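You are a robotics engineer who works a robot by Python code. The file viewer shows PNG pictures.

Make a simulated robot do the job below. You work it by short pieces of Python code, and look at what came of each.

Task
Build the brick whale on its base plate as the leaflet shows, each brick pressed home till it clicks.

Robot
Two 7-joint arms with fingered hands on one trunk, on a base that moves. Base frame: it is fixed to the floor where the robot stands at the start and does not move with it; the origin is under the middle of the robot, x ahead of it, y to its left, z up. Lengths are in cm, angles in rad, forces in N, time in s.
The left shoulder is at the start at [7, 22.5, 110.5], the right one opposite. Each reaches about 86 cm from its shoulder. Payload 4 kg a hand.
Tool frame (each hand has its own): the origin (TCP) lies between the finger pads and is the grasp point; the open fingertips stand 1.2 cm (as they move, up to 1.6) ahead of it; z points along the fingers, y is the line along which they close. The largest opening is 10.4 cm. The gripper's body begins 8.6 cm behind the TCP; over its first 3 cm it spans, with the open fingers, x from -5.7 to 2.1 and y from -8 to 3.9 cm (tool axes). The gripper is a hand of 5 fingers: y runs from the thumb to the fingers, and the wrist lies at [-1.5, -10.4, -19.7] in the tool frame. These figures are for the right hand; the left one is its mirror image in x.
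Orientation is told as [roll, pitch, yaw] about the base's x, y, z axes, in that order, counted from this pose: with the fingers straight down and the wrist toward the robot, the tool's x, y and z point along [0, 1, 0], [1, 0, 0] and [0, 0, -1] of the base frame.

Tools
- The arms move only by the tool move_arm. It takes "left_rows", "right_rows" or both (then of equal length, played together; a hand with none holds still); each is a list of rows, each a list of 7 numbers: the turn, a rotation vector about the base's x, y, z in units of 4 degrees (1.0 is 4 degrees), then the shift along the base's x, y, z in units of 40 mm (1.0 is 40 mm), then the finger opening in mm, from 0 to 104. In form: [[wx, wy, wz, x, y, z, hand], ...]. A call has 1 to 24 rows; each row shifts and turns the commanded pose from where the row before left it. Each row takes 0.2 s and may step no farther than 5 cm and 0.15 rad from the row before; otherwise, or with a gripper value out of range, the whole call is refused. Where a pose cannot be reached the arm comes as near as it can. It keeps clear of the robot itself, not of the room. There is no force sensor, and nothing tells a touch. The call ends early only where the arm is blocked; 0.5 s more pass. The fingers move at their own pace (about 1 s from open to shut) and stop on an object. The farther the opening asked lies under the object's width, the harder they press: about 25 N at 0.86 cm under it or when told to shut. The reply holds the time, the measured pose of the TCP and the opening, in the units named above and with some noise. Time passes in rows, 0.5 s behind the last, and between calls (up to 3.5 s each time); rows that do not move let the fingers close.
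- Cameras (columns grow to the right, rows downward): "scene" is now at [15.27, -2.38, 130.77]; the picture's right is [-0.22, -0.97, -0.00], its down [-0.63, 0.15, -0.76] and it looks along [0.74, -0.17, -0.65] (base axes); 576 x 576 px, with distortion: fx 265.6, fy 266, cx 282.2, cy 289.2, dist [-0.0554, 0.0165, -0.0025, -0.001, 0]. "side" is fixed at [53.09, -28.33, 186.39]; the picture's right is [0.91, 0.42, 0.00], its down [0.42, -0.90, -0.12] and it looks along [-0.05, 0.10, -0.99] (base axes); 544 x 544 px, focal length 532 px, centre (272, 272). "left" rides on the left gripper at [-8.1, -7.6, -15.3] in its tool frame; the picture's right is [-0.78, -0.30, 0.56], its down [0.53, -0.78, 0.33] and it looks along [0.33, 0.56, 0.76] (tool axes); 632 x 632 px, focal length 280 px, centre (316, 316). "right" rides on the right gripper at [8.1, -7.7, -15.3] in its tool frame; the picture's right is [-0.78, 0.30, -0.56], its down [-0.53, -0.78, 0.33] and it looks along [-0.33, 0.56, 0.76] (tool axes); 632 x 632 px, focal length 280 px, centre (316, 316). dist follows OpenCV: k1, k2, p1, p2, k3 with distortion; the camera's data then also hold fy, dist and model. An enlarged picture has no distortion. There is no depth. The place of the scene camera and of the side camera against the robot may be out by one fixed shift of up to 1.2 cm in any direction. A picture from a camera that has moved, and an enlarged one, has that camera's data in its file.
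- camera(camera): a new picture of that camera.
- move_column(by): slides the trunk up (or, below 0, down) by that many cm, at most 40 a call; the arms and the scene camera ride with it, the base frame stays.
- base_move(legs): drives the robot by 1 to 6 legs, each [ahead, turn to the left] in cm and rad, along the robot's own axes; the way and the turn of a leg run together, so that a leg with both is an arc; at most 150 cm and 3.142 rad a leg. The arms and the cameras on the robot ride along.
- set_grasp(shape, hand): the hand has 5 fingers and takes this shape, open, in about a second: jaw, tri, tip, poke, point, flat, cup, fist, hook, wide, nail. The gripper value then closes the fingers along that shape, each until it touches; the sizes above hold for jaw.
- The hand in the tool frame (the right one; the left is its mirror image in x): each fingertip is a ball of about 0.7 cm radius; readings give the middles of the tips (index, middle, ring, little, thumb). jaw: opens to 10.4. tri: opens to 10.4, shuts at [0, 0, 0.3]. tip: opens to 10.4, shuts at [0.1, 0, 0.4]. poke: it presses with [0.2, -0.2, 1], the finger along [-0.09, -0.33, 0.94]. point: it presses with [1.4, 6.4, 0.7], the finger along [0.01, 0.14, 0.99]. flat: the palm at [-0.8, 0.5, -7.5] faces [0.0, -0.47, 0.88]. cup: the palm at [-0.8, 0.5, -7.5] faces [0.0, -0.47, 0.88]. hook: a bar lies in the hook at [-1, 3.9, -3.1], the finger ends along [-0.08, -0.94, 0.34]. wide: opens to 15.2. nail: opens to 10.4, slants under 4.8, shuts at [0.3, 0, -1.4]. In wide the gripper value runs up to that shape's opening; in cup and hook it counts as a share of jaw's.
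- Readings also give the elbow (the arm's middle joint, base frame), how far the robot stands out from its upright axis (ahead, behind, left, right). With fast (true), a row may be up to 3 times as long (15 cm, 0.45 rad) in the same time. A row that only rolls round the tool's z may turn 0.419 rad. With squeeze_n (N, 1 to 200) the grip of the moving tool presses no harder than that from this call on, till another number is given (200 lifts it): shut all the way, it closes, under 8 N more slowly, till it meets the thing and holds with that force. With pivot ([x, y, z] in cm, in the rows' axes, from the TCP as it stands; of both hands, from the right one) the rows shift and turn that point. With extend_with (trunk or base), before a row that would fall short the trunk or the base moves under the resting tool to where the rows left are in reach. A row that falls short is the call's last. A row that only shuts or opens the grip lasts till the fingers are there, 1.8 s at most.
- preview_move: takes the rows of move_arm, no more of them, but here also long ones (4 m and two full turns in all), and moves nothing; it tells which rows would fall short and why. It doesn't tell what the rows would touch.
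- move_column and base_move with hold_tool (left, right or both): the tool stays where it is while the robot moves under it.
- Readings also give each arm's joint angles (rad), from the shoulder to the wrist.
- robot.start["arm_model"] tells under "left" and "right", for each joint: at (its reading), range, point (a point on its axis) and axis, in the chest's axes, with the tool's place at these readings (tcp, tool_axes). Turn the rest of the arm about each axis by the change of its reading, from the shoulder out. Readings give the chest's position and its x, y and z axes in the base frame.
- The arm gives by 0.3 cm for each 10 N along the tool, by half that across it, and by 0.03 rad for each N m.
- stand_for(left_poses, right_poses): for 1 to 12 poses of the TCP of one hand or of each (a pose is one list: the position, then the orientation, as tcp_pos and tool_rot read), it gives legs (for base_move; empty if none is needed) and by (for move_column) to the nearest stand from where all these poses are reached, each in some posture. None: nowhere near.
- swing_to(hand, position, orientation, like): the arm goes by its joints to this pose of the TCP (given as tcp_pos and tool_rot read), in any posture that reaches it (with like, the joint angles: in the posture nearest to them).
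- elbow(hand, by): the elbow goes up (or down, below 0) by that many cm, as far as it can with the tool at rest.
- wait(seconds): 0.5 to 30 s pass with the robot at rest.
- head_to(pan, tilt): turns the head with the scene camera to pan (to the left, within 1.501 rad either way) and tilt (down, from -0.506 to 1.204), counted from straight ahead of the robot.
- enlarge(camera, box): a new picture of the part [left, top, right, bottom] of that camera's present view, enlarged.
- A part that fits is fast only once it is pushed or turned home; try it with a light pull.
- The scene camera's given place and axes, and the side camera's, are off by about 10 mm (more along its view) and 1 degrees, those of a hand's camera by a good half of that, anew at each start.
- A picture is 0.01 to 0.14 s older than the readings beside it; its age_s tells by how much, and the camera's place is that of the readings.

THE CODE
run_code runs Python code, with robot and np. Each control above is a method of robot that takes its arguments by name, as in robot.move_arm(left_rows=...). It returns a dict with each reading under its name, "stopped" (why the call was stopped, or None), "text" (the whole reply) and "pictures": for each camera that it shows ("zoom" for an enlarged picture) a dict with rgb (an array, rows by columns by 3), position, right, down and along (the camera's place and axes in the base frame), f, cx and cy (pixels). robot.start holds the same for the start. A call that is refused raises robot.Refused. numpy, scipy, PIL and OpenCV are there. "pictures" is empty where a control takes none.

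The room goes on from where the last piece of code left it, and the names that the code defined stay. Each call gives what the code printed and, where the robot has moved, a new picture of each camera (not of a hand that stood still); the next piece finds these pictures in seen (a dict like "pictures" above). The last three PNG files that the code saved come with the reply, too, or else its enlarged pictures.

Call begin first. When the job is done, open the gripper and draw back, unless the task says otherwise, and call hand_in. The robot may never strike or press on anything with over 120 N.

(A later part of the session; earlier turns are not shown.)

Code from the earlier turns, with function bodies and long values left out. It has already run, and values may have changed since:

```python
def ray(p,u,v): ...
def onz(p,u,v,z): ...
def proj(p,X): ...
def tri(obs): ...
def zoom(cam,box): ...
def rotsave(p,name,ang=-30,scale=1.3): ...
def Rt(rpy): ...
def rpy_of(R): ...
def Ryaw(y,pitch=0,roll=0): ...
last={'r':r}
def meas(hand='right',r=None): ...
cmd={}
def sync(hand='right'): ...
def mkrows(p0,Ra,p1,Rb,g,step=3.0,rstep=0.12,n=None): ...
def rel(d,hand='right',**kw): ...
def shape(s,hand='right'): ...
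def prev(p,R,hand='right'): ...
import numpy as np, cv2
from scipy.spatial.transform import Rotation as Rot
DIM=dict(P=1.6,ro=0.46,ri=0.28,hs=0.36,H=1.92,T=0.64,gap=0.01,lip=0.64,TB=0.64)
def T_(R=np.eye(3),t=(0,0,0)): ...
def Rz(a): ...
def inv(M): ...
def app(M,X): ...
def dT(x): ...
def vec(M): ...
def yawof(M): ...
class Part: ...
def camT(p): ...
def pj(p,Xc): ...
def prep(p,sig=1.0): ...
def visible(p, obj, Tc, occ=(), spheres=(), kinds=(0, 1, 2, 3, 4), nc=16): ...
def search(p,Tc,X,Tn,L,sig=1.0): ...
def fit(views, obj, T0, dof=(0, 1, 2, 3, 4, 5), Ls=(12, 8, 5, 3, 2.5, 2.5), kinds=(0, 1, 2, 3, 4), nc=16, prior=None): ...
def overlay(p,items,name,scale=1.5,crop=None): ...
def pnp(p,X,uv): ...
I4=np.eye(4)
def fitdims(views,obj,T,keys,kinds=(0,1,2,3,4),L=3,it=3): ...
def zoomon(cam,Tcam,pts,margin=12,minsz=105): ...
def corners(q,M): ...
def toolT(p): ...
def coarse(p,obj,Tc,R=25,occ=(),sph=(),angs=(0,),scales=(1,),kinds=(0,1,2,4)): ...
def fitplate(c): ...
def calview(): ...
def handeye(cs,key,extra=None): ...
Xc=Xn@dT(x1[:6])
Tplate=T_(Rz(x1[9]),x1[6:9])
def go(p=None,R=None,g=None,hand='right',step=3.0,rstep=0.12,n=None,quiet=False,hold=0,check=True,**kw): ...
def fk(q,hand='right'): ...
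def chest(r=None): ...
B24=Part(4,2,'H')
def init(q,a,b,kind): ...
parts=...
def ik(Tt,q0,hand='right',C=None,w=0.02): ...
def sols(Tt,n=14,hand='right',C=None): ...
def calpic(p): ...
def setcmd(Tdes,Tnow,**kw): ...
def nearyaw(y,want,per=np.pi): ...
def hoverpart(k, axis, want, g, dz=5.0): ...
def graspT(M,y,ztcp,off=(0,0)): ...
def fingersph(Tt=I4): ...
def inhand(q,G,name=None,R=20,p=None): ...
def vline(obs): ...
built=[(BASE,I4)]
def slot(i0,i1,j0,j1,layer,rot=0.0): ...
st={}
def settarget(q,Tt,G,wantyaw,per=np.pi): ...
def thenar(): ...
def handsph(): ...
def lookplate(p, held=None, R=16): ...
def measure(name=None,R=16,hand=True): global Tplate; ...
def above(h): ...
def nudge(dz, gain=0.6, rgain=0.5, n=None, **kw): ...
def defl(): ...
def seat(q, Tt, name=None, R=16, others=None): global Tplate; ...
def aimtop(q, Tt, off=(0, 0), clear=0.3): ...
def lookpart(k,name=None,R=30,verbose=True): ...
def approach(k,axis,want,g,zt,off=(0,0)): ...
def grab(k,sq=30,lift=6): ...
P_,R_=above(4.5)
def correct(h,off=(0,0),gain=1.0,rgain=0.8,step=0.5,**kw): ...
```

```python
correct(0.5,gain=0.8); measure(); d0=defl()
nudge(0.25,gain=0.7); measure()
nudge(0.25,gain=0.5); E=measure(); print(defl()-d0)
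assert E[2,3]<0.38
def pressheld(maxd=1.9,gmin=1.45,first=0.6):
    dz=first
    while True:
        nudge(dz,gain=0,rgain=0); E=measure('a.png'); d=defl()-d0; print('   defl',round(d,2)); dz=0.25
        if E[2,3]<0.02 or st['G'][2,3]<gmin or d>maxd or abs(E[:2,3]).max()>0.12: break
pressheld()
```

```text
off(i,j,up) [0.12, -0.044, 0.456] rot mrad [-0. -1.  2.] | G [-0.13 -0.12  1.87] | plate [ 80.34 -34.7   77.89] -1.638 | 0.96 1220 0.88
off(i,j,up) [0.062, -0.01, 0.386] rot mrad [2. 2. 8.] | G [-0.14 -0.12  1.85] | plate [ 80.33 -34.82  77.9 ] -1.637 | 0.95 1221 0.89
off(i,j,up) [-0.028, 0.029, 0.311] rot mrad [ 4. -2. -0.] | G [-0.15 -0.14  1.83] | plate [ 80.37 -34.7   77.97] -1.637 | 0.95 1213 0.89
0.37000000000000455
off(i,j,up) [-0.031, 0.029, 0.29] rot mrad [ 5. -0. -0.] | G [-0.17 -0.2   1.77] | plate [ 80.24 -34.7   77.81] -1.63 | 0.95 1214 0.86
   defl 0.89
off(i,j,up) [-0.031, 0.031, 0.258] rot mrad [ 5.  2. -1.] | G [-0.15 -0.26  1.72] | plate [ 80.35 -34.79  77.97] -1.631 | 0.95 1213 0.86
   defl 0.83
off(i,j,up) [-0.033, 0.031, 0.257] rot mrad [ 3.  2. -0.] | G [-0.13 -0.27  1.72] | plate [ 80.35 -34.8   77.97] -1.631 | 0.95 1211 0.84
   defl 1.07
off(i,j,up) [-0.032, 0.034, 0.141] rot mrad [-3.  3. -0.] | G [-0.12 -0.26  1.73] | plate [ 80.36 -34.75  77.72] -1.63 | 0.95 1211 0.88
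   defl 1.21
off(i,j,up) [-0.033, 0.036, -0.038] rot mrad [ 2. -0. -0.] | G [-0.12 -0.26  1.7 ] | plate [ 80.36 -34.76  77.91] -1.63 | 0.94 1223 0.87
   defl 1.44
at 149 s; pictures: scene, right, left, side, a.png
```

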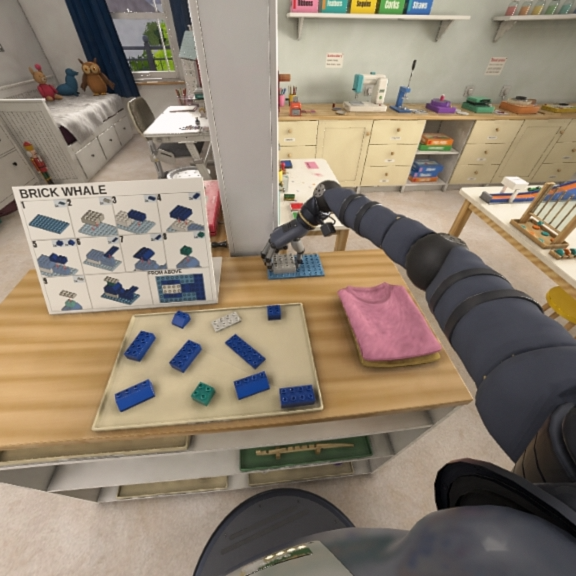

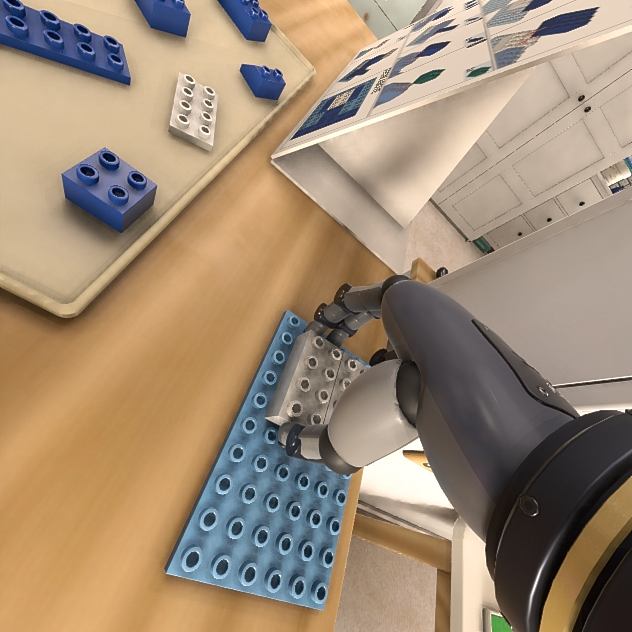

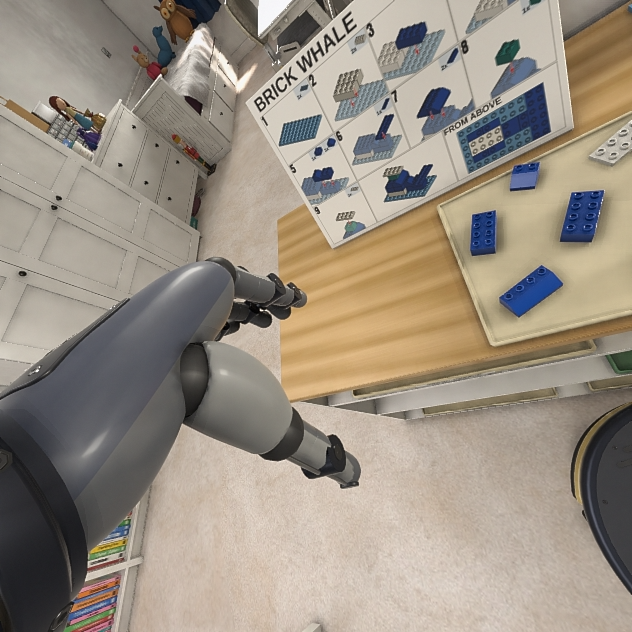

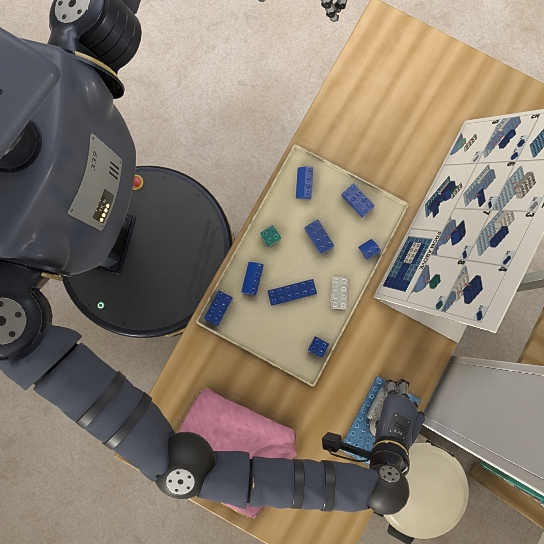

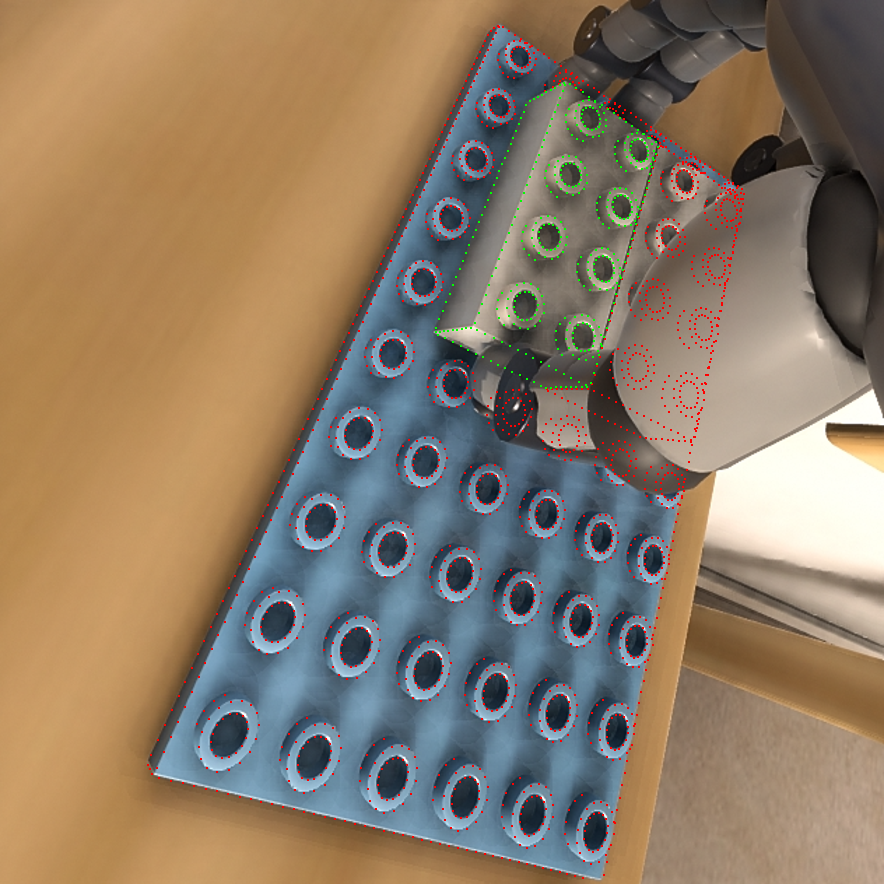

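```python
def release(g,up=2.6,extra=0.2):
    if extra: nudge(extra,gain=0,rgain=0)
    rel([0,0,max(0,defl()-d0-0.1)],step=0.5,quiet=True)
    go(g=g,quiet=True); rel([0,0,up],step=0.8,quiet=True)
    return seat(st['q'],st['Tt'],'a.png')
E=release(73)
```

```text
SEAT off [-0.019, 0.016, -0.023] rot mrad [-2. -1.  0.] | plate [ 80.15 -34.81  77.97] -1.63 | 0.94 1334 0.85 405
at 154 s; pictures: scene, right, left, side, a.png
```

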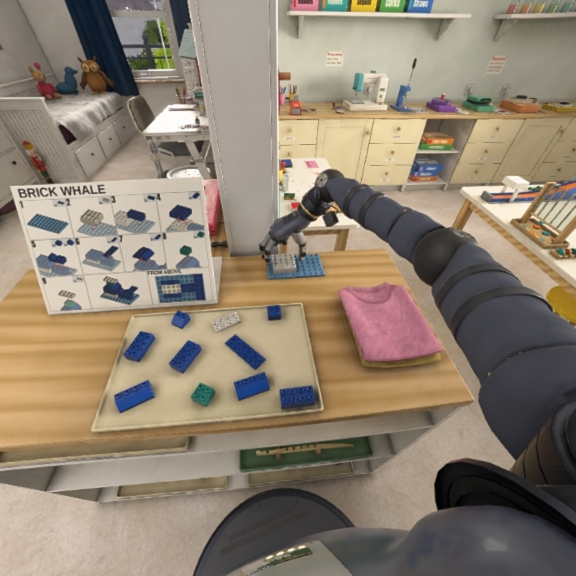

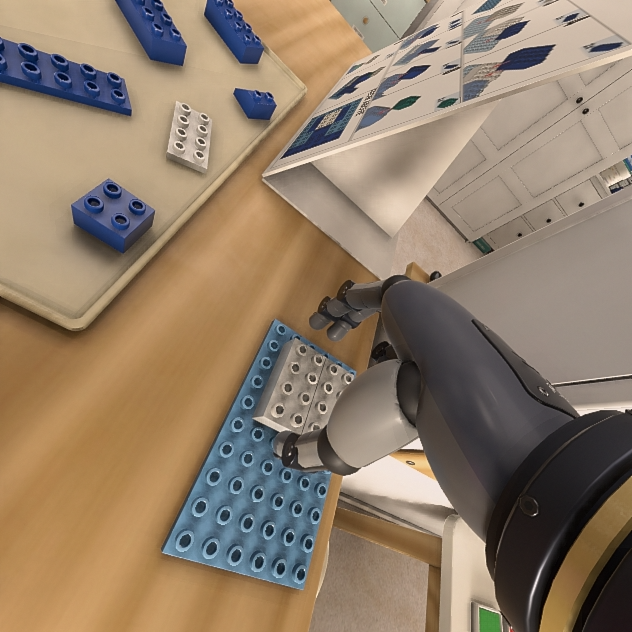

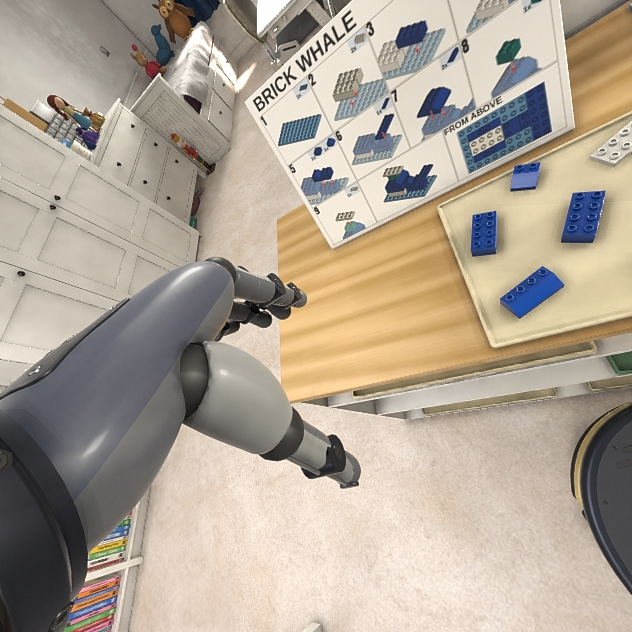

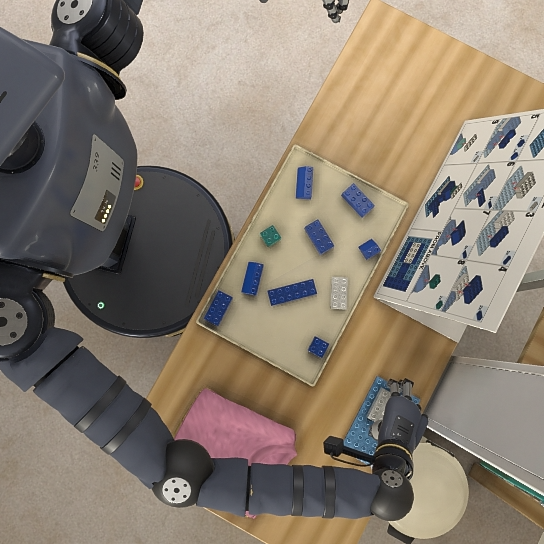

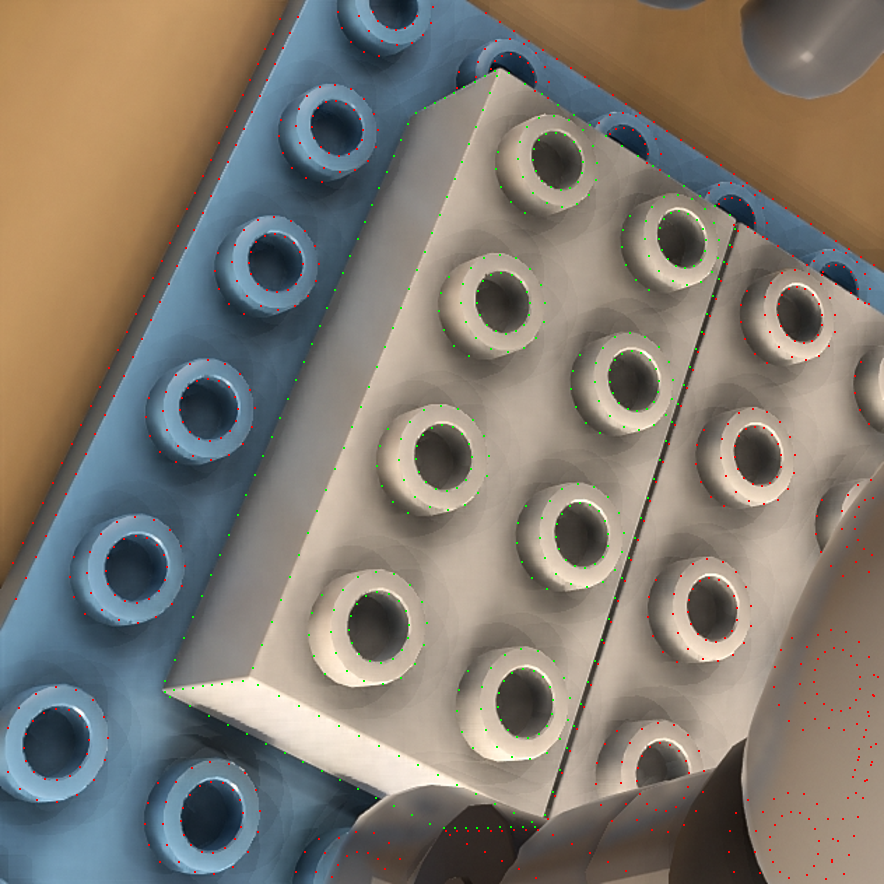

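```python
built.append((B24,st['Tt'])); del parts['WB']
rel([-3,0,5],quiet=True)
go([62,-24,89],Ryaw(1.1),g=44,quiet=True)
b=approach('B2',1,1.0,43,1.95)
print(last['r']['right_joint angles'],last['r']['right_elbow'])
```

```text
B2 [54.3  -6.12 78.29] [0.003, -0.005, -0.597] {'n': 396, 'inl': 0.89, 'rms': 0.36} in tool [-0.37 -0.08  7.35]
B2 [54.16 -5.96 78.14] [0.001, -0.002, -0.595] {'n': 427, 'inl': 0.92, 'rms': 0.39} in tool [-0.05  0.03  5.41]
B2 [54.13 -6.09 78.18] [-0.002, -0.004, -0.598] {'n': 412, 'inl': 0.89, 'rms': 0.35} in tool [-0.04  0.06  4.02]
B2 [54.31 -5.96 78.3 ] [0.001, -0.004, -0.599] {'n': 351, 'inl': 0.9, 'rms': 0.37} in tool [-0.01  0.04  1.85]
grasp point in tool [-0.01  0.04  1.85] defl 0.06
[1.258, 0.407, -1.539, 1.883, 0.826, -1.086, 0.801] [50.47, -46.75, 100.73]
at 161 s; pictures: scene, right, side, a.png
```

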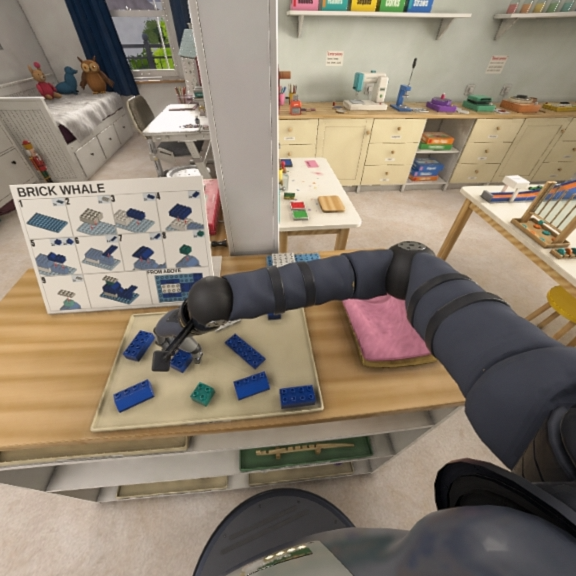

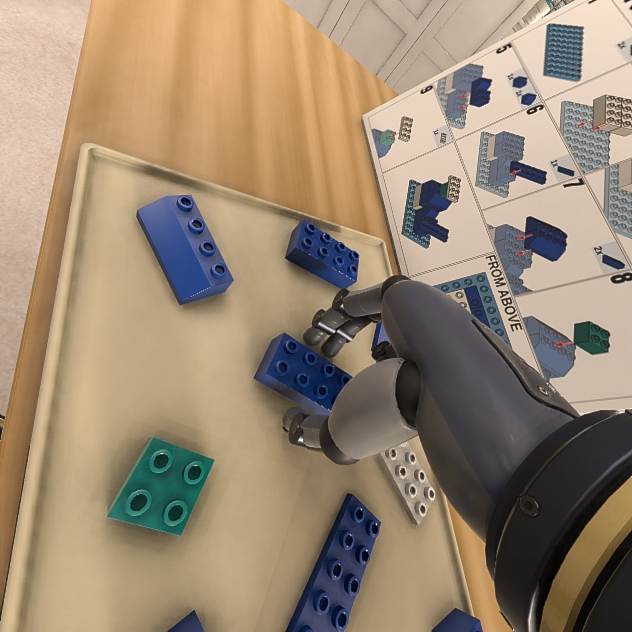

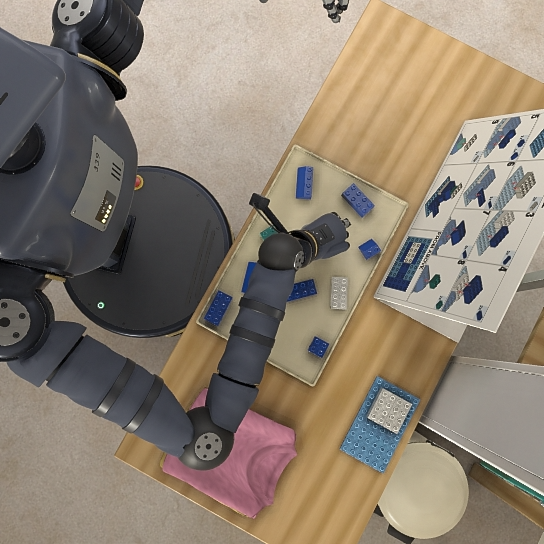

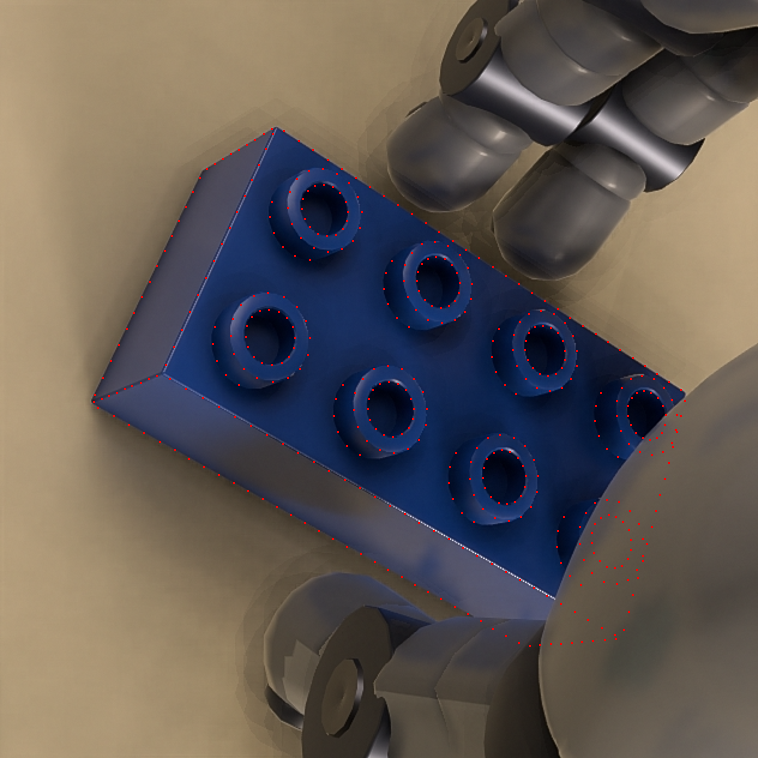

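```python
def carry(q,Tt,yaw=-0.06,per=np.pi,h=4.5,side=(0,0)):
    go([62,-33,max(89,cmd['right']['p'][2])],Ryaw(yaw),quiet=True)
    st['G']=inhand(q,st['G'])
    settarget(q,Tt,st['G'],yaw,per)
    P_,R_=above(h+1.5); go(P_+[-3,0,0],R_,quiet=True)
    P_,R_=above(h); go(P_+Tplate[:3,:3]@np.r_[side,0],R_,step=1.5,quiet=True)
    measure(R=25)
grab('B2',lift=8)
carry(B24,slot(5,8,2,3,0),side=(0.5,0))
correct(2.7,(0.35,0)); measure()
correct(1.2,(0.25,0)); measure()
correct(0.65,(0.05,0.02)); measure('a.png');
```

```text
w 2.34 [[0.83, 1.83, 0.39], [-0.87, 1.99, 0.39], [0.01, -2.2, 0.34]]
in hand [-0.06 -0.18  1.78] up axis (mrad) [21.  6.] yaw 3.1316 {'n': 393, 'inl': 0.78, 'rms': 0.43}
w 2.31
in hand [-0.1  -0.2   1.78] up axis (mrad) [27.  7.] yaw 3.0972 {'n': 395, 'inl': 0.78, 'rms': 0.35}
tool yaw -0.104
off(i,j,up) [0.58, -0.03, 4.633] rot mrad [-1.  1. -6.] | G [-0.1  -0.19  1.78] | plate [ 80.16 -34.89  77.95] -1.628 | 0.92 1704 0.93
off(i,j,up) [0.259, -0.157, 2.665] rot mrad [  4.   6. -18.] | G [-0.01 -0.21  1.77] | plate [ 80.23 -34.77  77.86] -1.63 | 0.9 1637 0.89
off(i,j,up) [0.394, 0.032, 1.161] rot mrad [ 5. -3.  1.] | G [-0.02 -0.2   1.77] | plate [ 80.12 -34.84  77.9 ] -1.63 | 0.89 1632 0.92
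off(i,j,up) [0.065, 0.031, 0.664] rot mrad [-6. -3.  0.] | G [-0.01 -0.21  1.77] | plate [ 80.2  -34.8   77.81] -1.63 | 0.88 1613 0.82
at 173 s; pictures: scene, right, side, b.png, a.png
```

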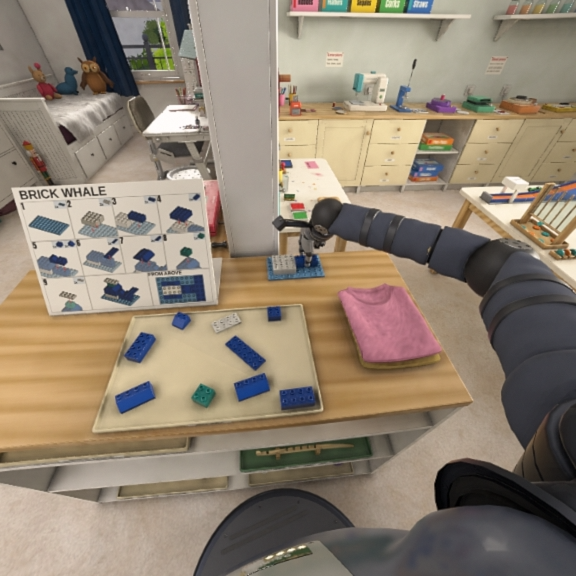

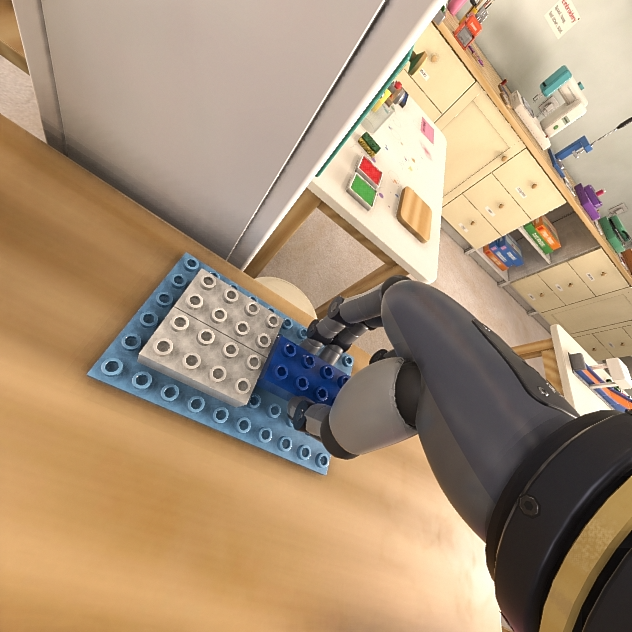

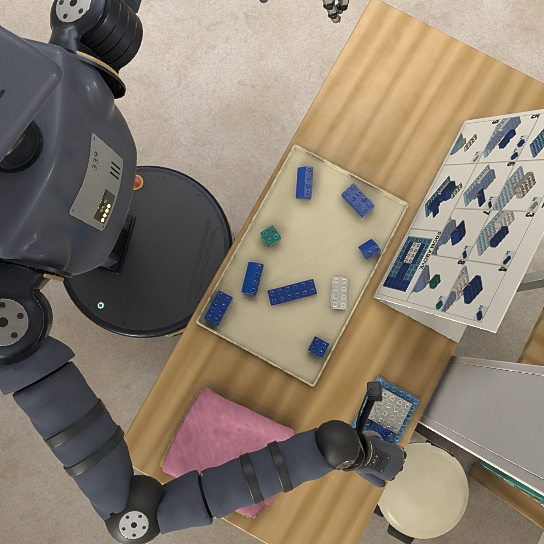

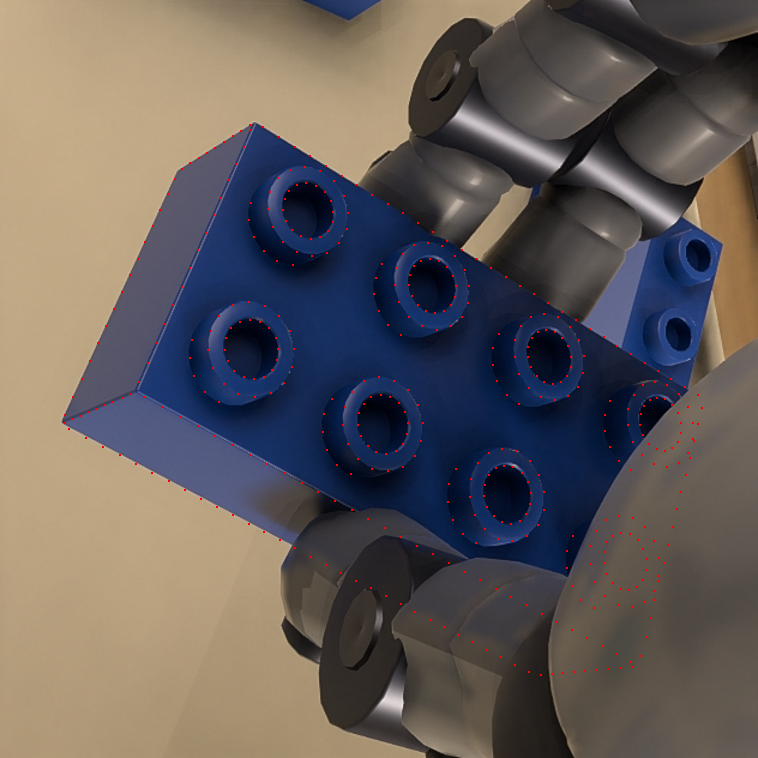

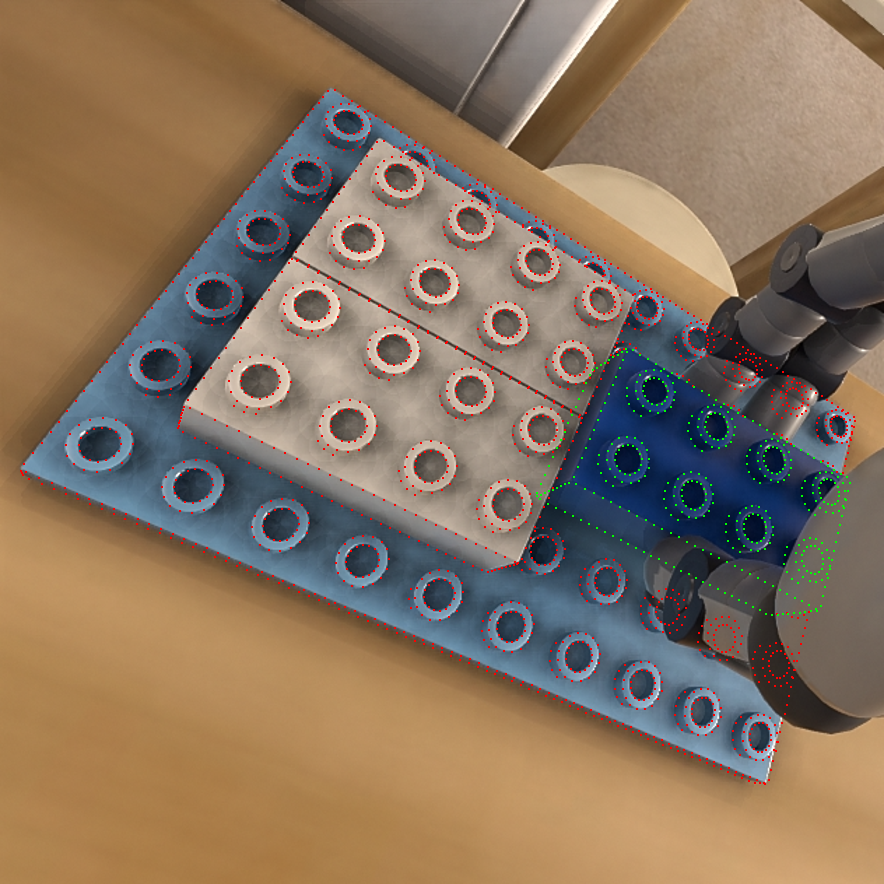

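```python
def platepic():
    mp,mR=meas(); Tm=T_(mR,mp)
    P=np.vstack([corners(a,Tplate@b) for a,b in built]); uv=pj({'f':280.2,'cx':316,'cy':316},app(inv(Tm@Xc),P))
    l=max(0,uv[:,0].min()-8); rr=min(385,uv[:,0].max()+8); t=max(0,uv[:,1].min()-8); bt=min(632,uv[:,1].max()+8); s=int(max(rr-l,bt-t,120)); 
    l=int(np.clip((l+rr-s)/2,0,632-s)); t=int(np.clip((t+bt-s)/2,0,632-s))
    return zoom('right',[l,t,l+s,t+s])
def measure(name=None,R=16):
    global Tplate
    q=st['q']; W=inv(Xc); G=st['G']
    p=platepic(); Pt,i1=lookplate(p,(q,G),R)
    p2=zoomon('right',Xc,corners(q,G),margin=8); occ=[(a,Pt@b) for a,b in built]
    Tc=coarse(p2,[(q,I4)],W@G,R=14,angs=(-0.02,0,0.02),occ=[(a,W@b) for a,b in occ],sph=[(app(W,c),r) for c,r in handsph()])
    G,i2=fit([(p2,W,occ,handsph())],[(q,I4)],Xc@Tc,Ls=(7,5,4,3,2.5,2.5)); st['G']=G
    Tp=toolT(p)@Pt; E=inv(Pt@T_(t=st['Tt'][:3,3]))@G@inv(T_(st['Tt'][:3,:3])); st.update(Pt=Pt,E=E,tool=toolT(p),p=p,p2=p2)
    print('off',np.round(E[:3,3],3).tolist(),'rot',np.round(1000*vec(E)[3:]),'| G',G[:3,3],'| plate',Tp[:3,3],round(yawof(Tp),3),'|',i1['inl'],i2['inl'],i2['n'])
    bad=i1['inl']<0.6 or i2['inl']<0.55
    if name or bad: overlay(p,[(built,W@Pt,[(q,W@G)],'red'),([(q,I4)],W@G,[(a,W@b) for a,b in occ],'lime')],name or 'bad.png',scale=1.4)
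    if bad: raise RuntimeError('poor fit')
    Tplate=T_(Rz(yawof(Tp)),Tp[:3,3])
    return E
def engage(aim=(0,0)):
    global d0
    correct(0.52,aim,gain=0.8); E=measure()
    if np.abs(E[:2,3]-aim).max()>0.09 or abs(vec(E)[5])>0.012: correct(0.52,aim,gain=0.7); E=measure()
    d0=float(np.clip(defl(),-0.1,0.1))
    for i in range(4):
        correct(E[2,3]-0.2,aim,gain=0.5,rgain=0.4); E=measure()
        if E[2,3]<0.35: return E
    raise RuntimeError('not on the studs')
engage((0.02,0.02)); pressheld()
```

```text
off [0.034, -0.014, 0.425] rot [3. 5. 0.] | G [-0.01 -0.21  1.76] | plate [ 80.29 -34.82  77.96] -1.63 | 0.88 0.89 287
off [0.001, 0.005, 0.387] rot [ 3.  4. -4.] | G [ 0.   -0.22  1.75] | plate [ 80.22 -34.65  77.89] -1.625 | 0.88 0.91 286
off [0.002, -0.003, 0.34] rot [-1. -0. -1.] | G [-0.   -0.21  1.73] | plate [ 80.36 -34.91  78.01] -1.626 | 0.88 0.88 286
off [0.002, 0.0, 0.318] rot [-2. -1. -0.] | G [-0.01 -0.23  1.69] | plate [ 80.33 -34.76  77.94] -1.626 | 0.87 0.89 287
   defl 0.76
off [0.002, 0.003, 0.307] rot [-0. -2. -0.] | G [-0.01 -0.24  1.66] | plate [ 80.32 -34.76  77.95] -1.626 | 0.88 0.9 284
   defl 0.98
off [0.001, -0.001, 0.299] rot [ 1. -2. -0.] | G [-0.02 -0.24  1.65] | plate [ 80.28 -34.71  77.92] -1.626 | 0.88 0.9 283
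   defl 1.21
off [0.002, 0.003, 0.28] rot [ 4. -6. -0.] | G [-0.05 -0.24  1.62] | plate [ 80.26 -34.69  77.93] -1.626 | 0.88 0.92 286
   defl 1.43
off [0.002, 0.0, 0.086] rot [  6. -24.   0.] | G [-0.13 -0.25  1.59] | plate [ 80.36 -34.83  77.92] -1.627 | 0.87 0.94 280
   defl 1.39
off [0.0, -0.0, 0.087] rot [  6. -24.   0.] | G [-0.13 -0.26  1.58] | plate [ 80.35 -34.87  77.92] -1.628 | 0.87 0.91 281
   defl 1.64
off [0.009, 0.012, -0.007] rot [ 7. -3. -0.] | G [-0.14 -0.24  1.61] | plate [ 80.24 -34.79  77.98] -1.627 | 0.87 0.88 279
   defl 1.88
at 179 s; pictures: scene, right, left, side, a.png
```

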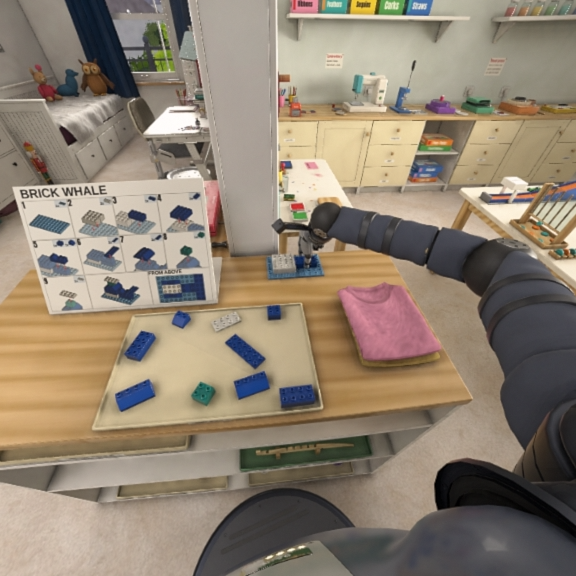

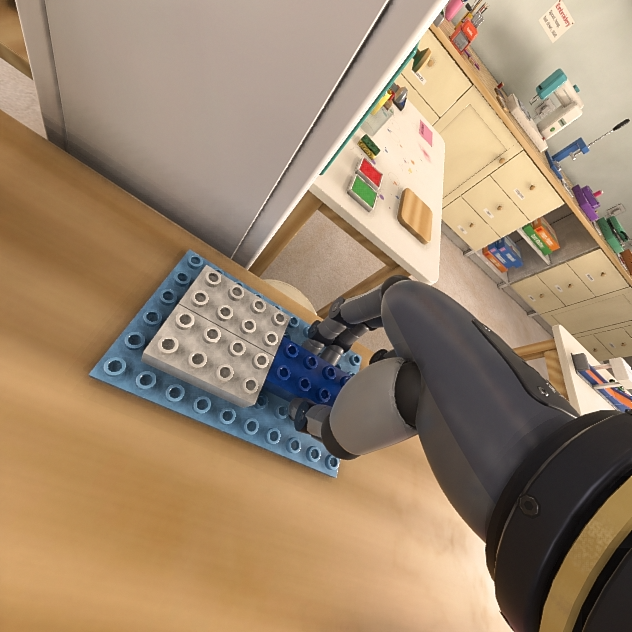

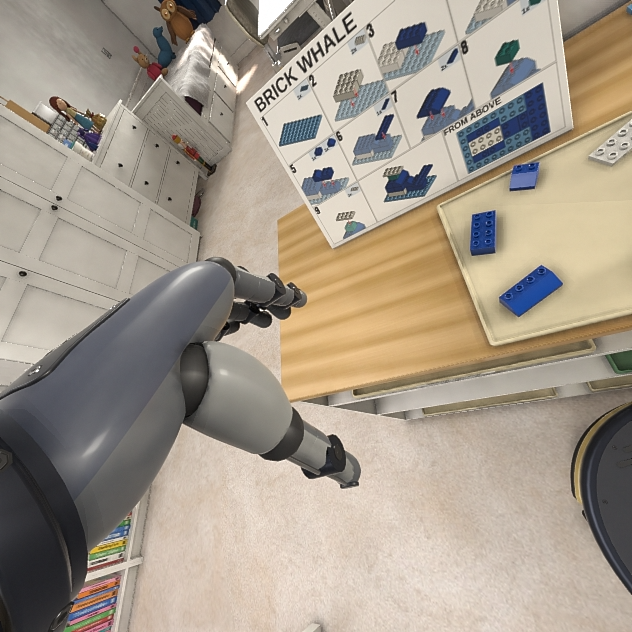

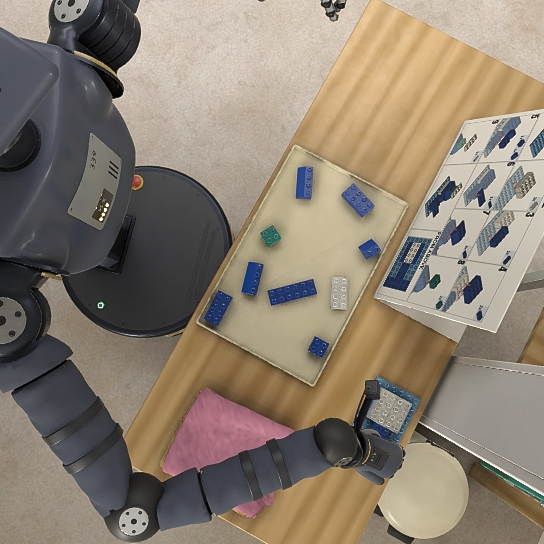

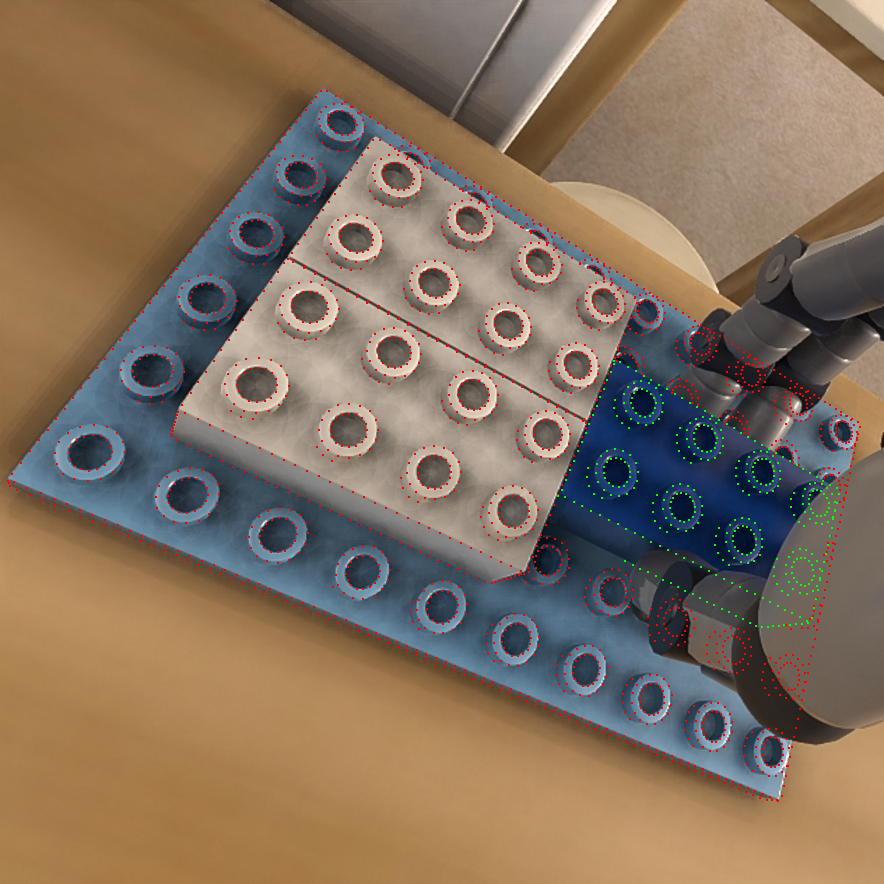

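```python
def seat(q,Tt,name=None,R=16):
    global Tplate
    W=inv(Xc); p=platepic()
    Pt,i1=lookplate(p,(q,inv(toolT(p))@Tplate@Tt),R); Tp=toolT(p)@Pt
    if i1['inl']>0.6: Tplate=T_(Rz(yawof(Tp)),Tp[:3,3])
    else: overlay(p,[(built,W@Pt,[],'red')],'bad.png'); raise RuntimeError('poor plate fit')
    p2=zoomon('right',Xc,corners(q,Pt@Tt),margin=8); occ=[(a,Pt@b) for a,b in built]
    Tc=coarse(p2,[(q,I4)],W@Pt@Tt,R=12,occ=[(a,W@b) for a,b in occ],sph=[(app(W,c),r) for c,r in handsph()])
    G,i2=fit([(p2,W,occ,handsph())],[(q,I4)],Xc@Tc,Ls=(7,5,4,3,2.5,2.5))
    E=inv(Pt@T_(t=Tt[:3,3]))@G@inv(T_(Tt[:3,:3])); st.update(Pt=Pt,p=p,p2=p2,Es=E)
    print('SEAT',np.round(E[:3,3],3).tolist(),'rot',np.round(1000*vec(E)[3:]),'| plate',Tp[:3,3],round(yawof(Tp),3),'|',i1['inl'],i2['inl'],i2['n'])
    if name: overlay(p2,[(built,W@Pt,[(q,W@G)],'red'),([(q,I4)],W@G,[(a,W@b) for a,b in occ],'lime')],name,scale=1.4)
    return E
def platenow():
    global Tplate
    p=platepic(); q,Tt=st['q'],st['Tt']; Pt,i1=lookplate(p,(q,inv(toolT(p))@Tplate@Tt)); assert i1['inl']>0.6
    st['Pt']=Pt; Tp=toolT(p)@Pt; Tplate=T_(Rz(yawof(Tp)),Tp[:3,3]); return Pt
def toppress(off=(0,0),depth=1.6,gp=3,gopen=42,yaw=None):
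    q,Tt=st['q'],st['Tt']
    go(g=gp,R=None if yaw is None else Ryaw(yaw),quiet=True)
    for clear in (0.8,0.5):
        platenow(); aimtop(q,Tt,off,clear)
    Pt=platenow(); t=app(inv(Pt),[0,0,0])-Tt[:3,3]; cl=t[2]-DIM[q.hk]-DIM['hs']-1.15; dd=defl()
    d=Tplate[:3,:3]@np.r_[0.6*(np.array(off)-t[:2]),0]
    rel(d+[0,0,-cl],step=0.3,quiet=True); rel([0,0,-depth],step=0.25,quiet=True)
    Pt=platenow(); print('pressed at',app(inv(Pt),[0,0,0])-Tt[:3,3],'defl',round(defl()-dd,2))
    rel([0,0,depth+1.2],step=0.5,quiet=True); go(g=gopen,quiet=True)
    return seat(q,Tt,'a.png')
E=release(41,extra=0)
E=toppress(depth=1.5)
```

```text
SEAT [0.016, 0.016, -0.013] rot [ 7. -5. -0.] | plate [ 80.19 -34.8   77.95] -1.628 | 0.91 0.9 364
pressed at [-0.11  0.14  3.47] defl 1.56
SEAT [0.01, 0.012, -0.022] rot [ 2. -1. -0.] | plate [ 80.1  -34.79  77.97] -1.627 | 0.91 0.88 393
at 191 s; pictures: scene, right, left, side, a.png
```

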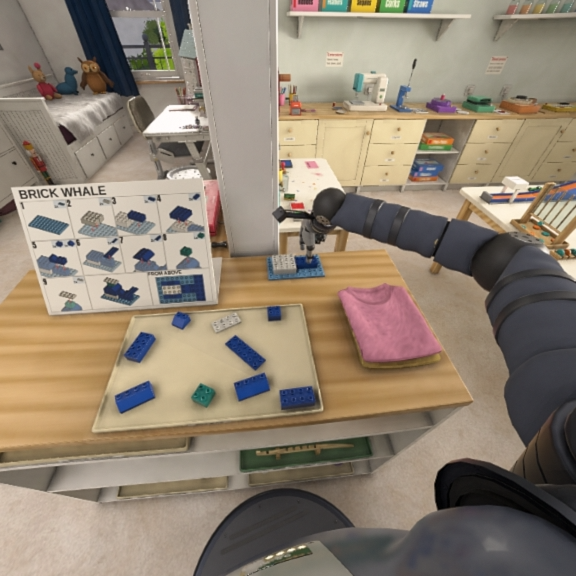

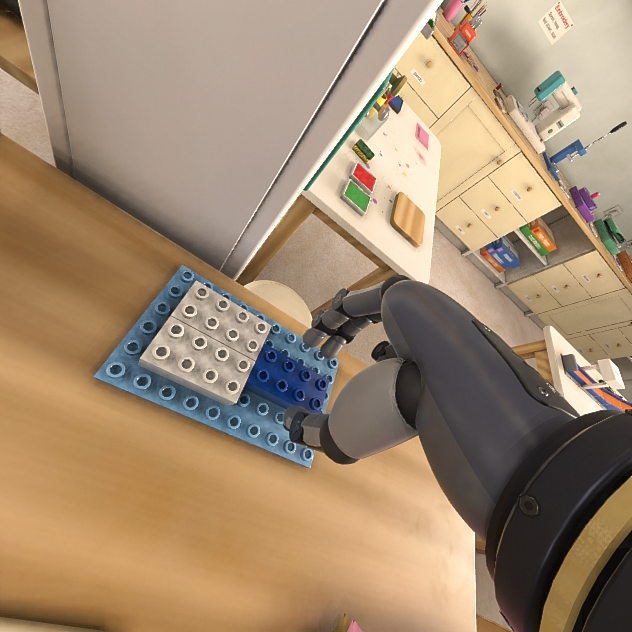

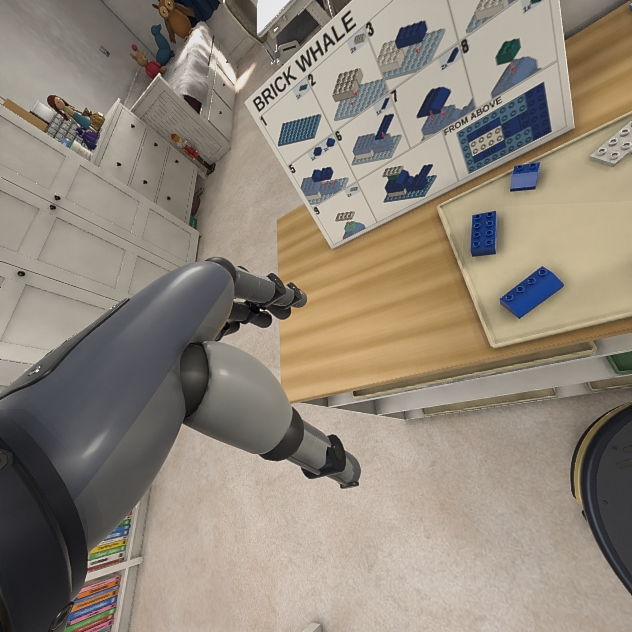

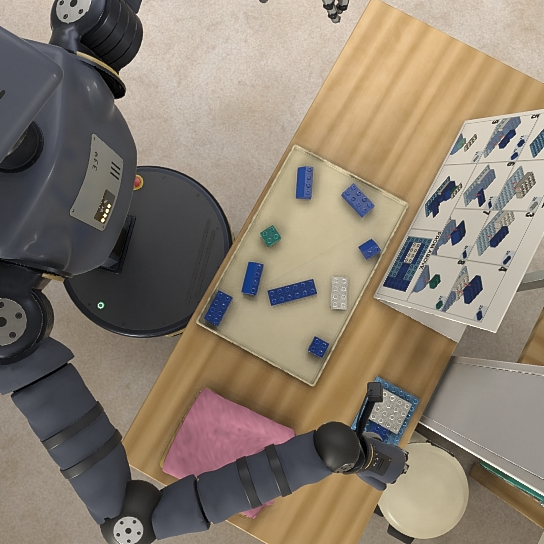

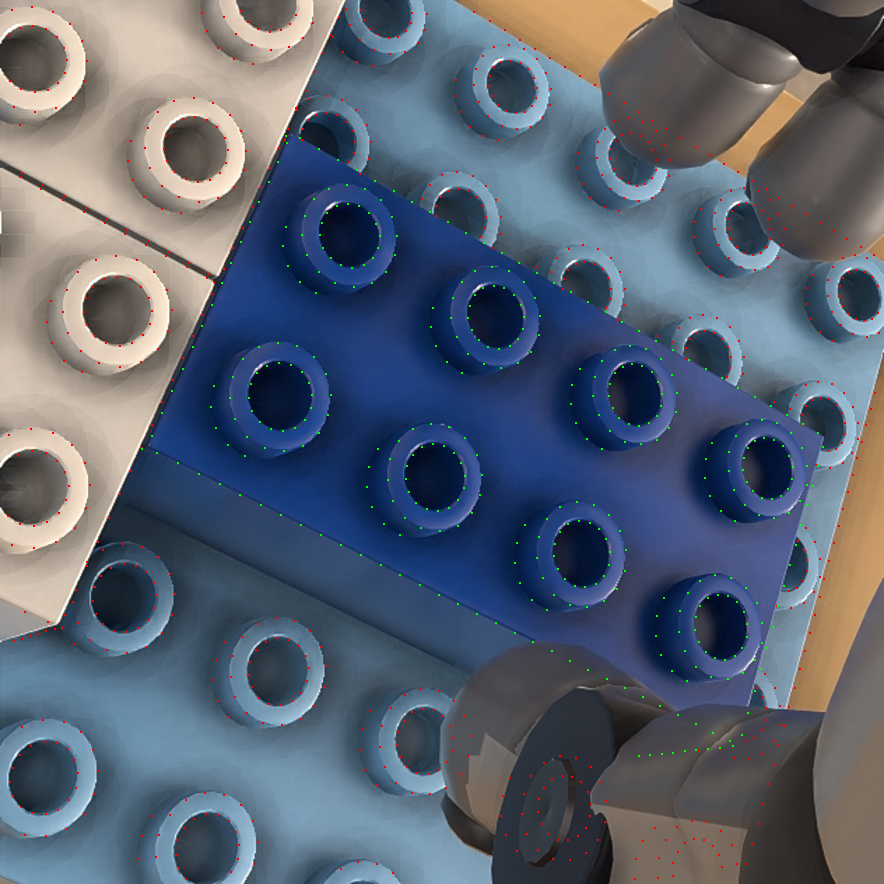

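```python
built.append((B24,st['Tt'])); del parts['B2']
rel([-3,0,5],quiet=True)
go([62,-33,89],Ryaw(0.5),g=73,quiet=True)
go([50,-29,88],Ryaw(1.5),quiet=True)
b=approach('B3',0,1.5,73,2.0)
print(last['r']['right_joint angles'],last['r']['right_elbow'])
```

```text
B3 [ 41.86 -27.44  78.24] [0.002, 0.004, -1.599] {'n': 455, 'inl': 0.89, 'rms': 0.37} in tool [-0.58  0.09  7.48]
B3 [ 41.92 -27.44  78.23] [0.003, 0.002, -1.601] {'n': 460, 'inl': 0.88, 'rms': 0.4} in tool [0.22 0.14 5.33]
B3 [ 41.92 -27.47  78.07] [0.003, 0.002, -1.601] {'n': 458, 'inl': 0.9, 'rms': 0.41} in tool [0.13 0.08 3.95]
B3 [ 41.89 -27.34  78.04] [0.002, 0.0, -1.601] {'n': 468, 'inl': 0.92, 'rms': 0.41} in tool [-0.02  0.16  2.  ]
grasp point in tool [-0.02  0.16  2.  ] defl 0.14
[1.121, 1.199, -1.527, 2.424, 1.278, -0.808, -0.152] [37.72, -68.33, 104.37]
at 200 s; pictures: scene, right, side, a.png
```

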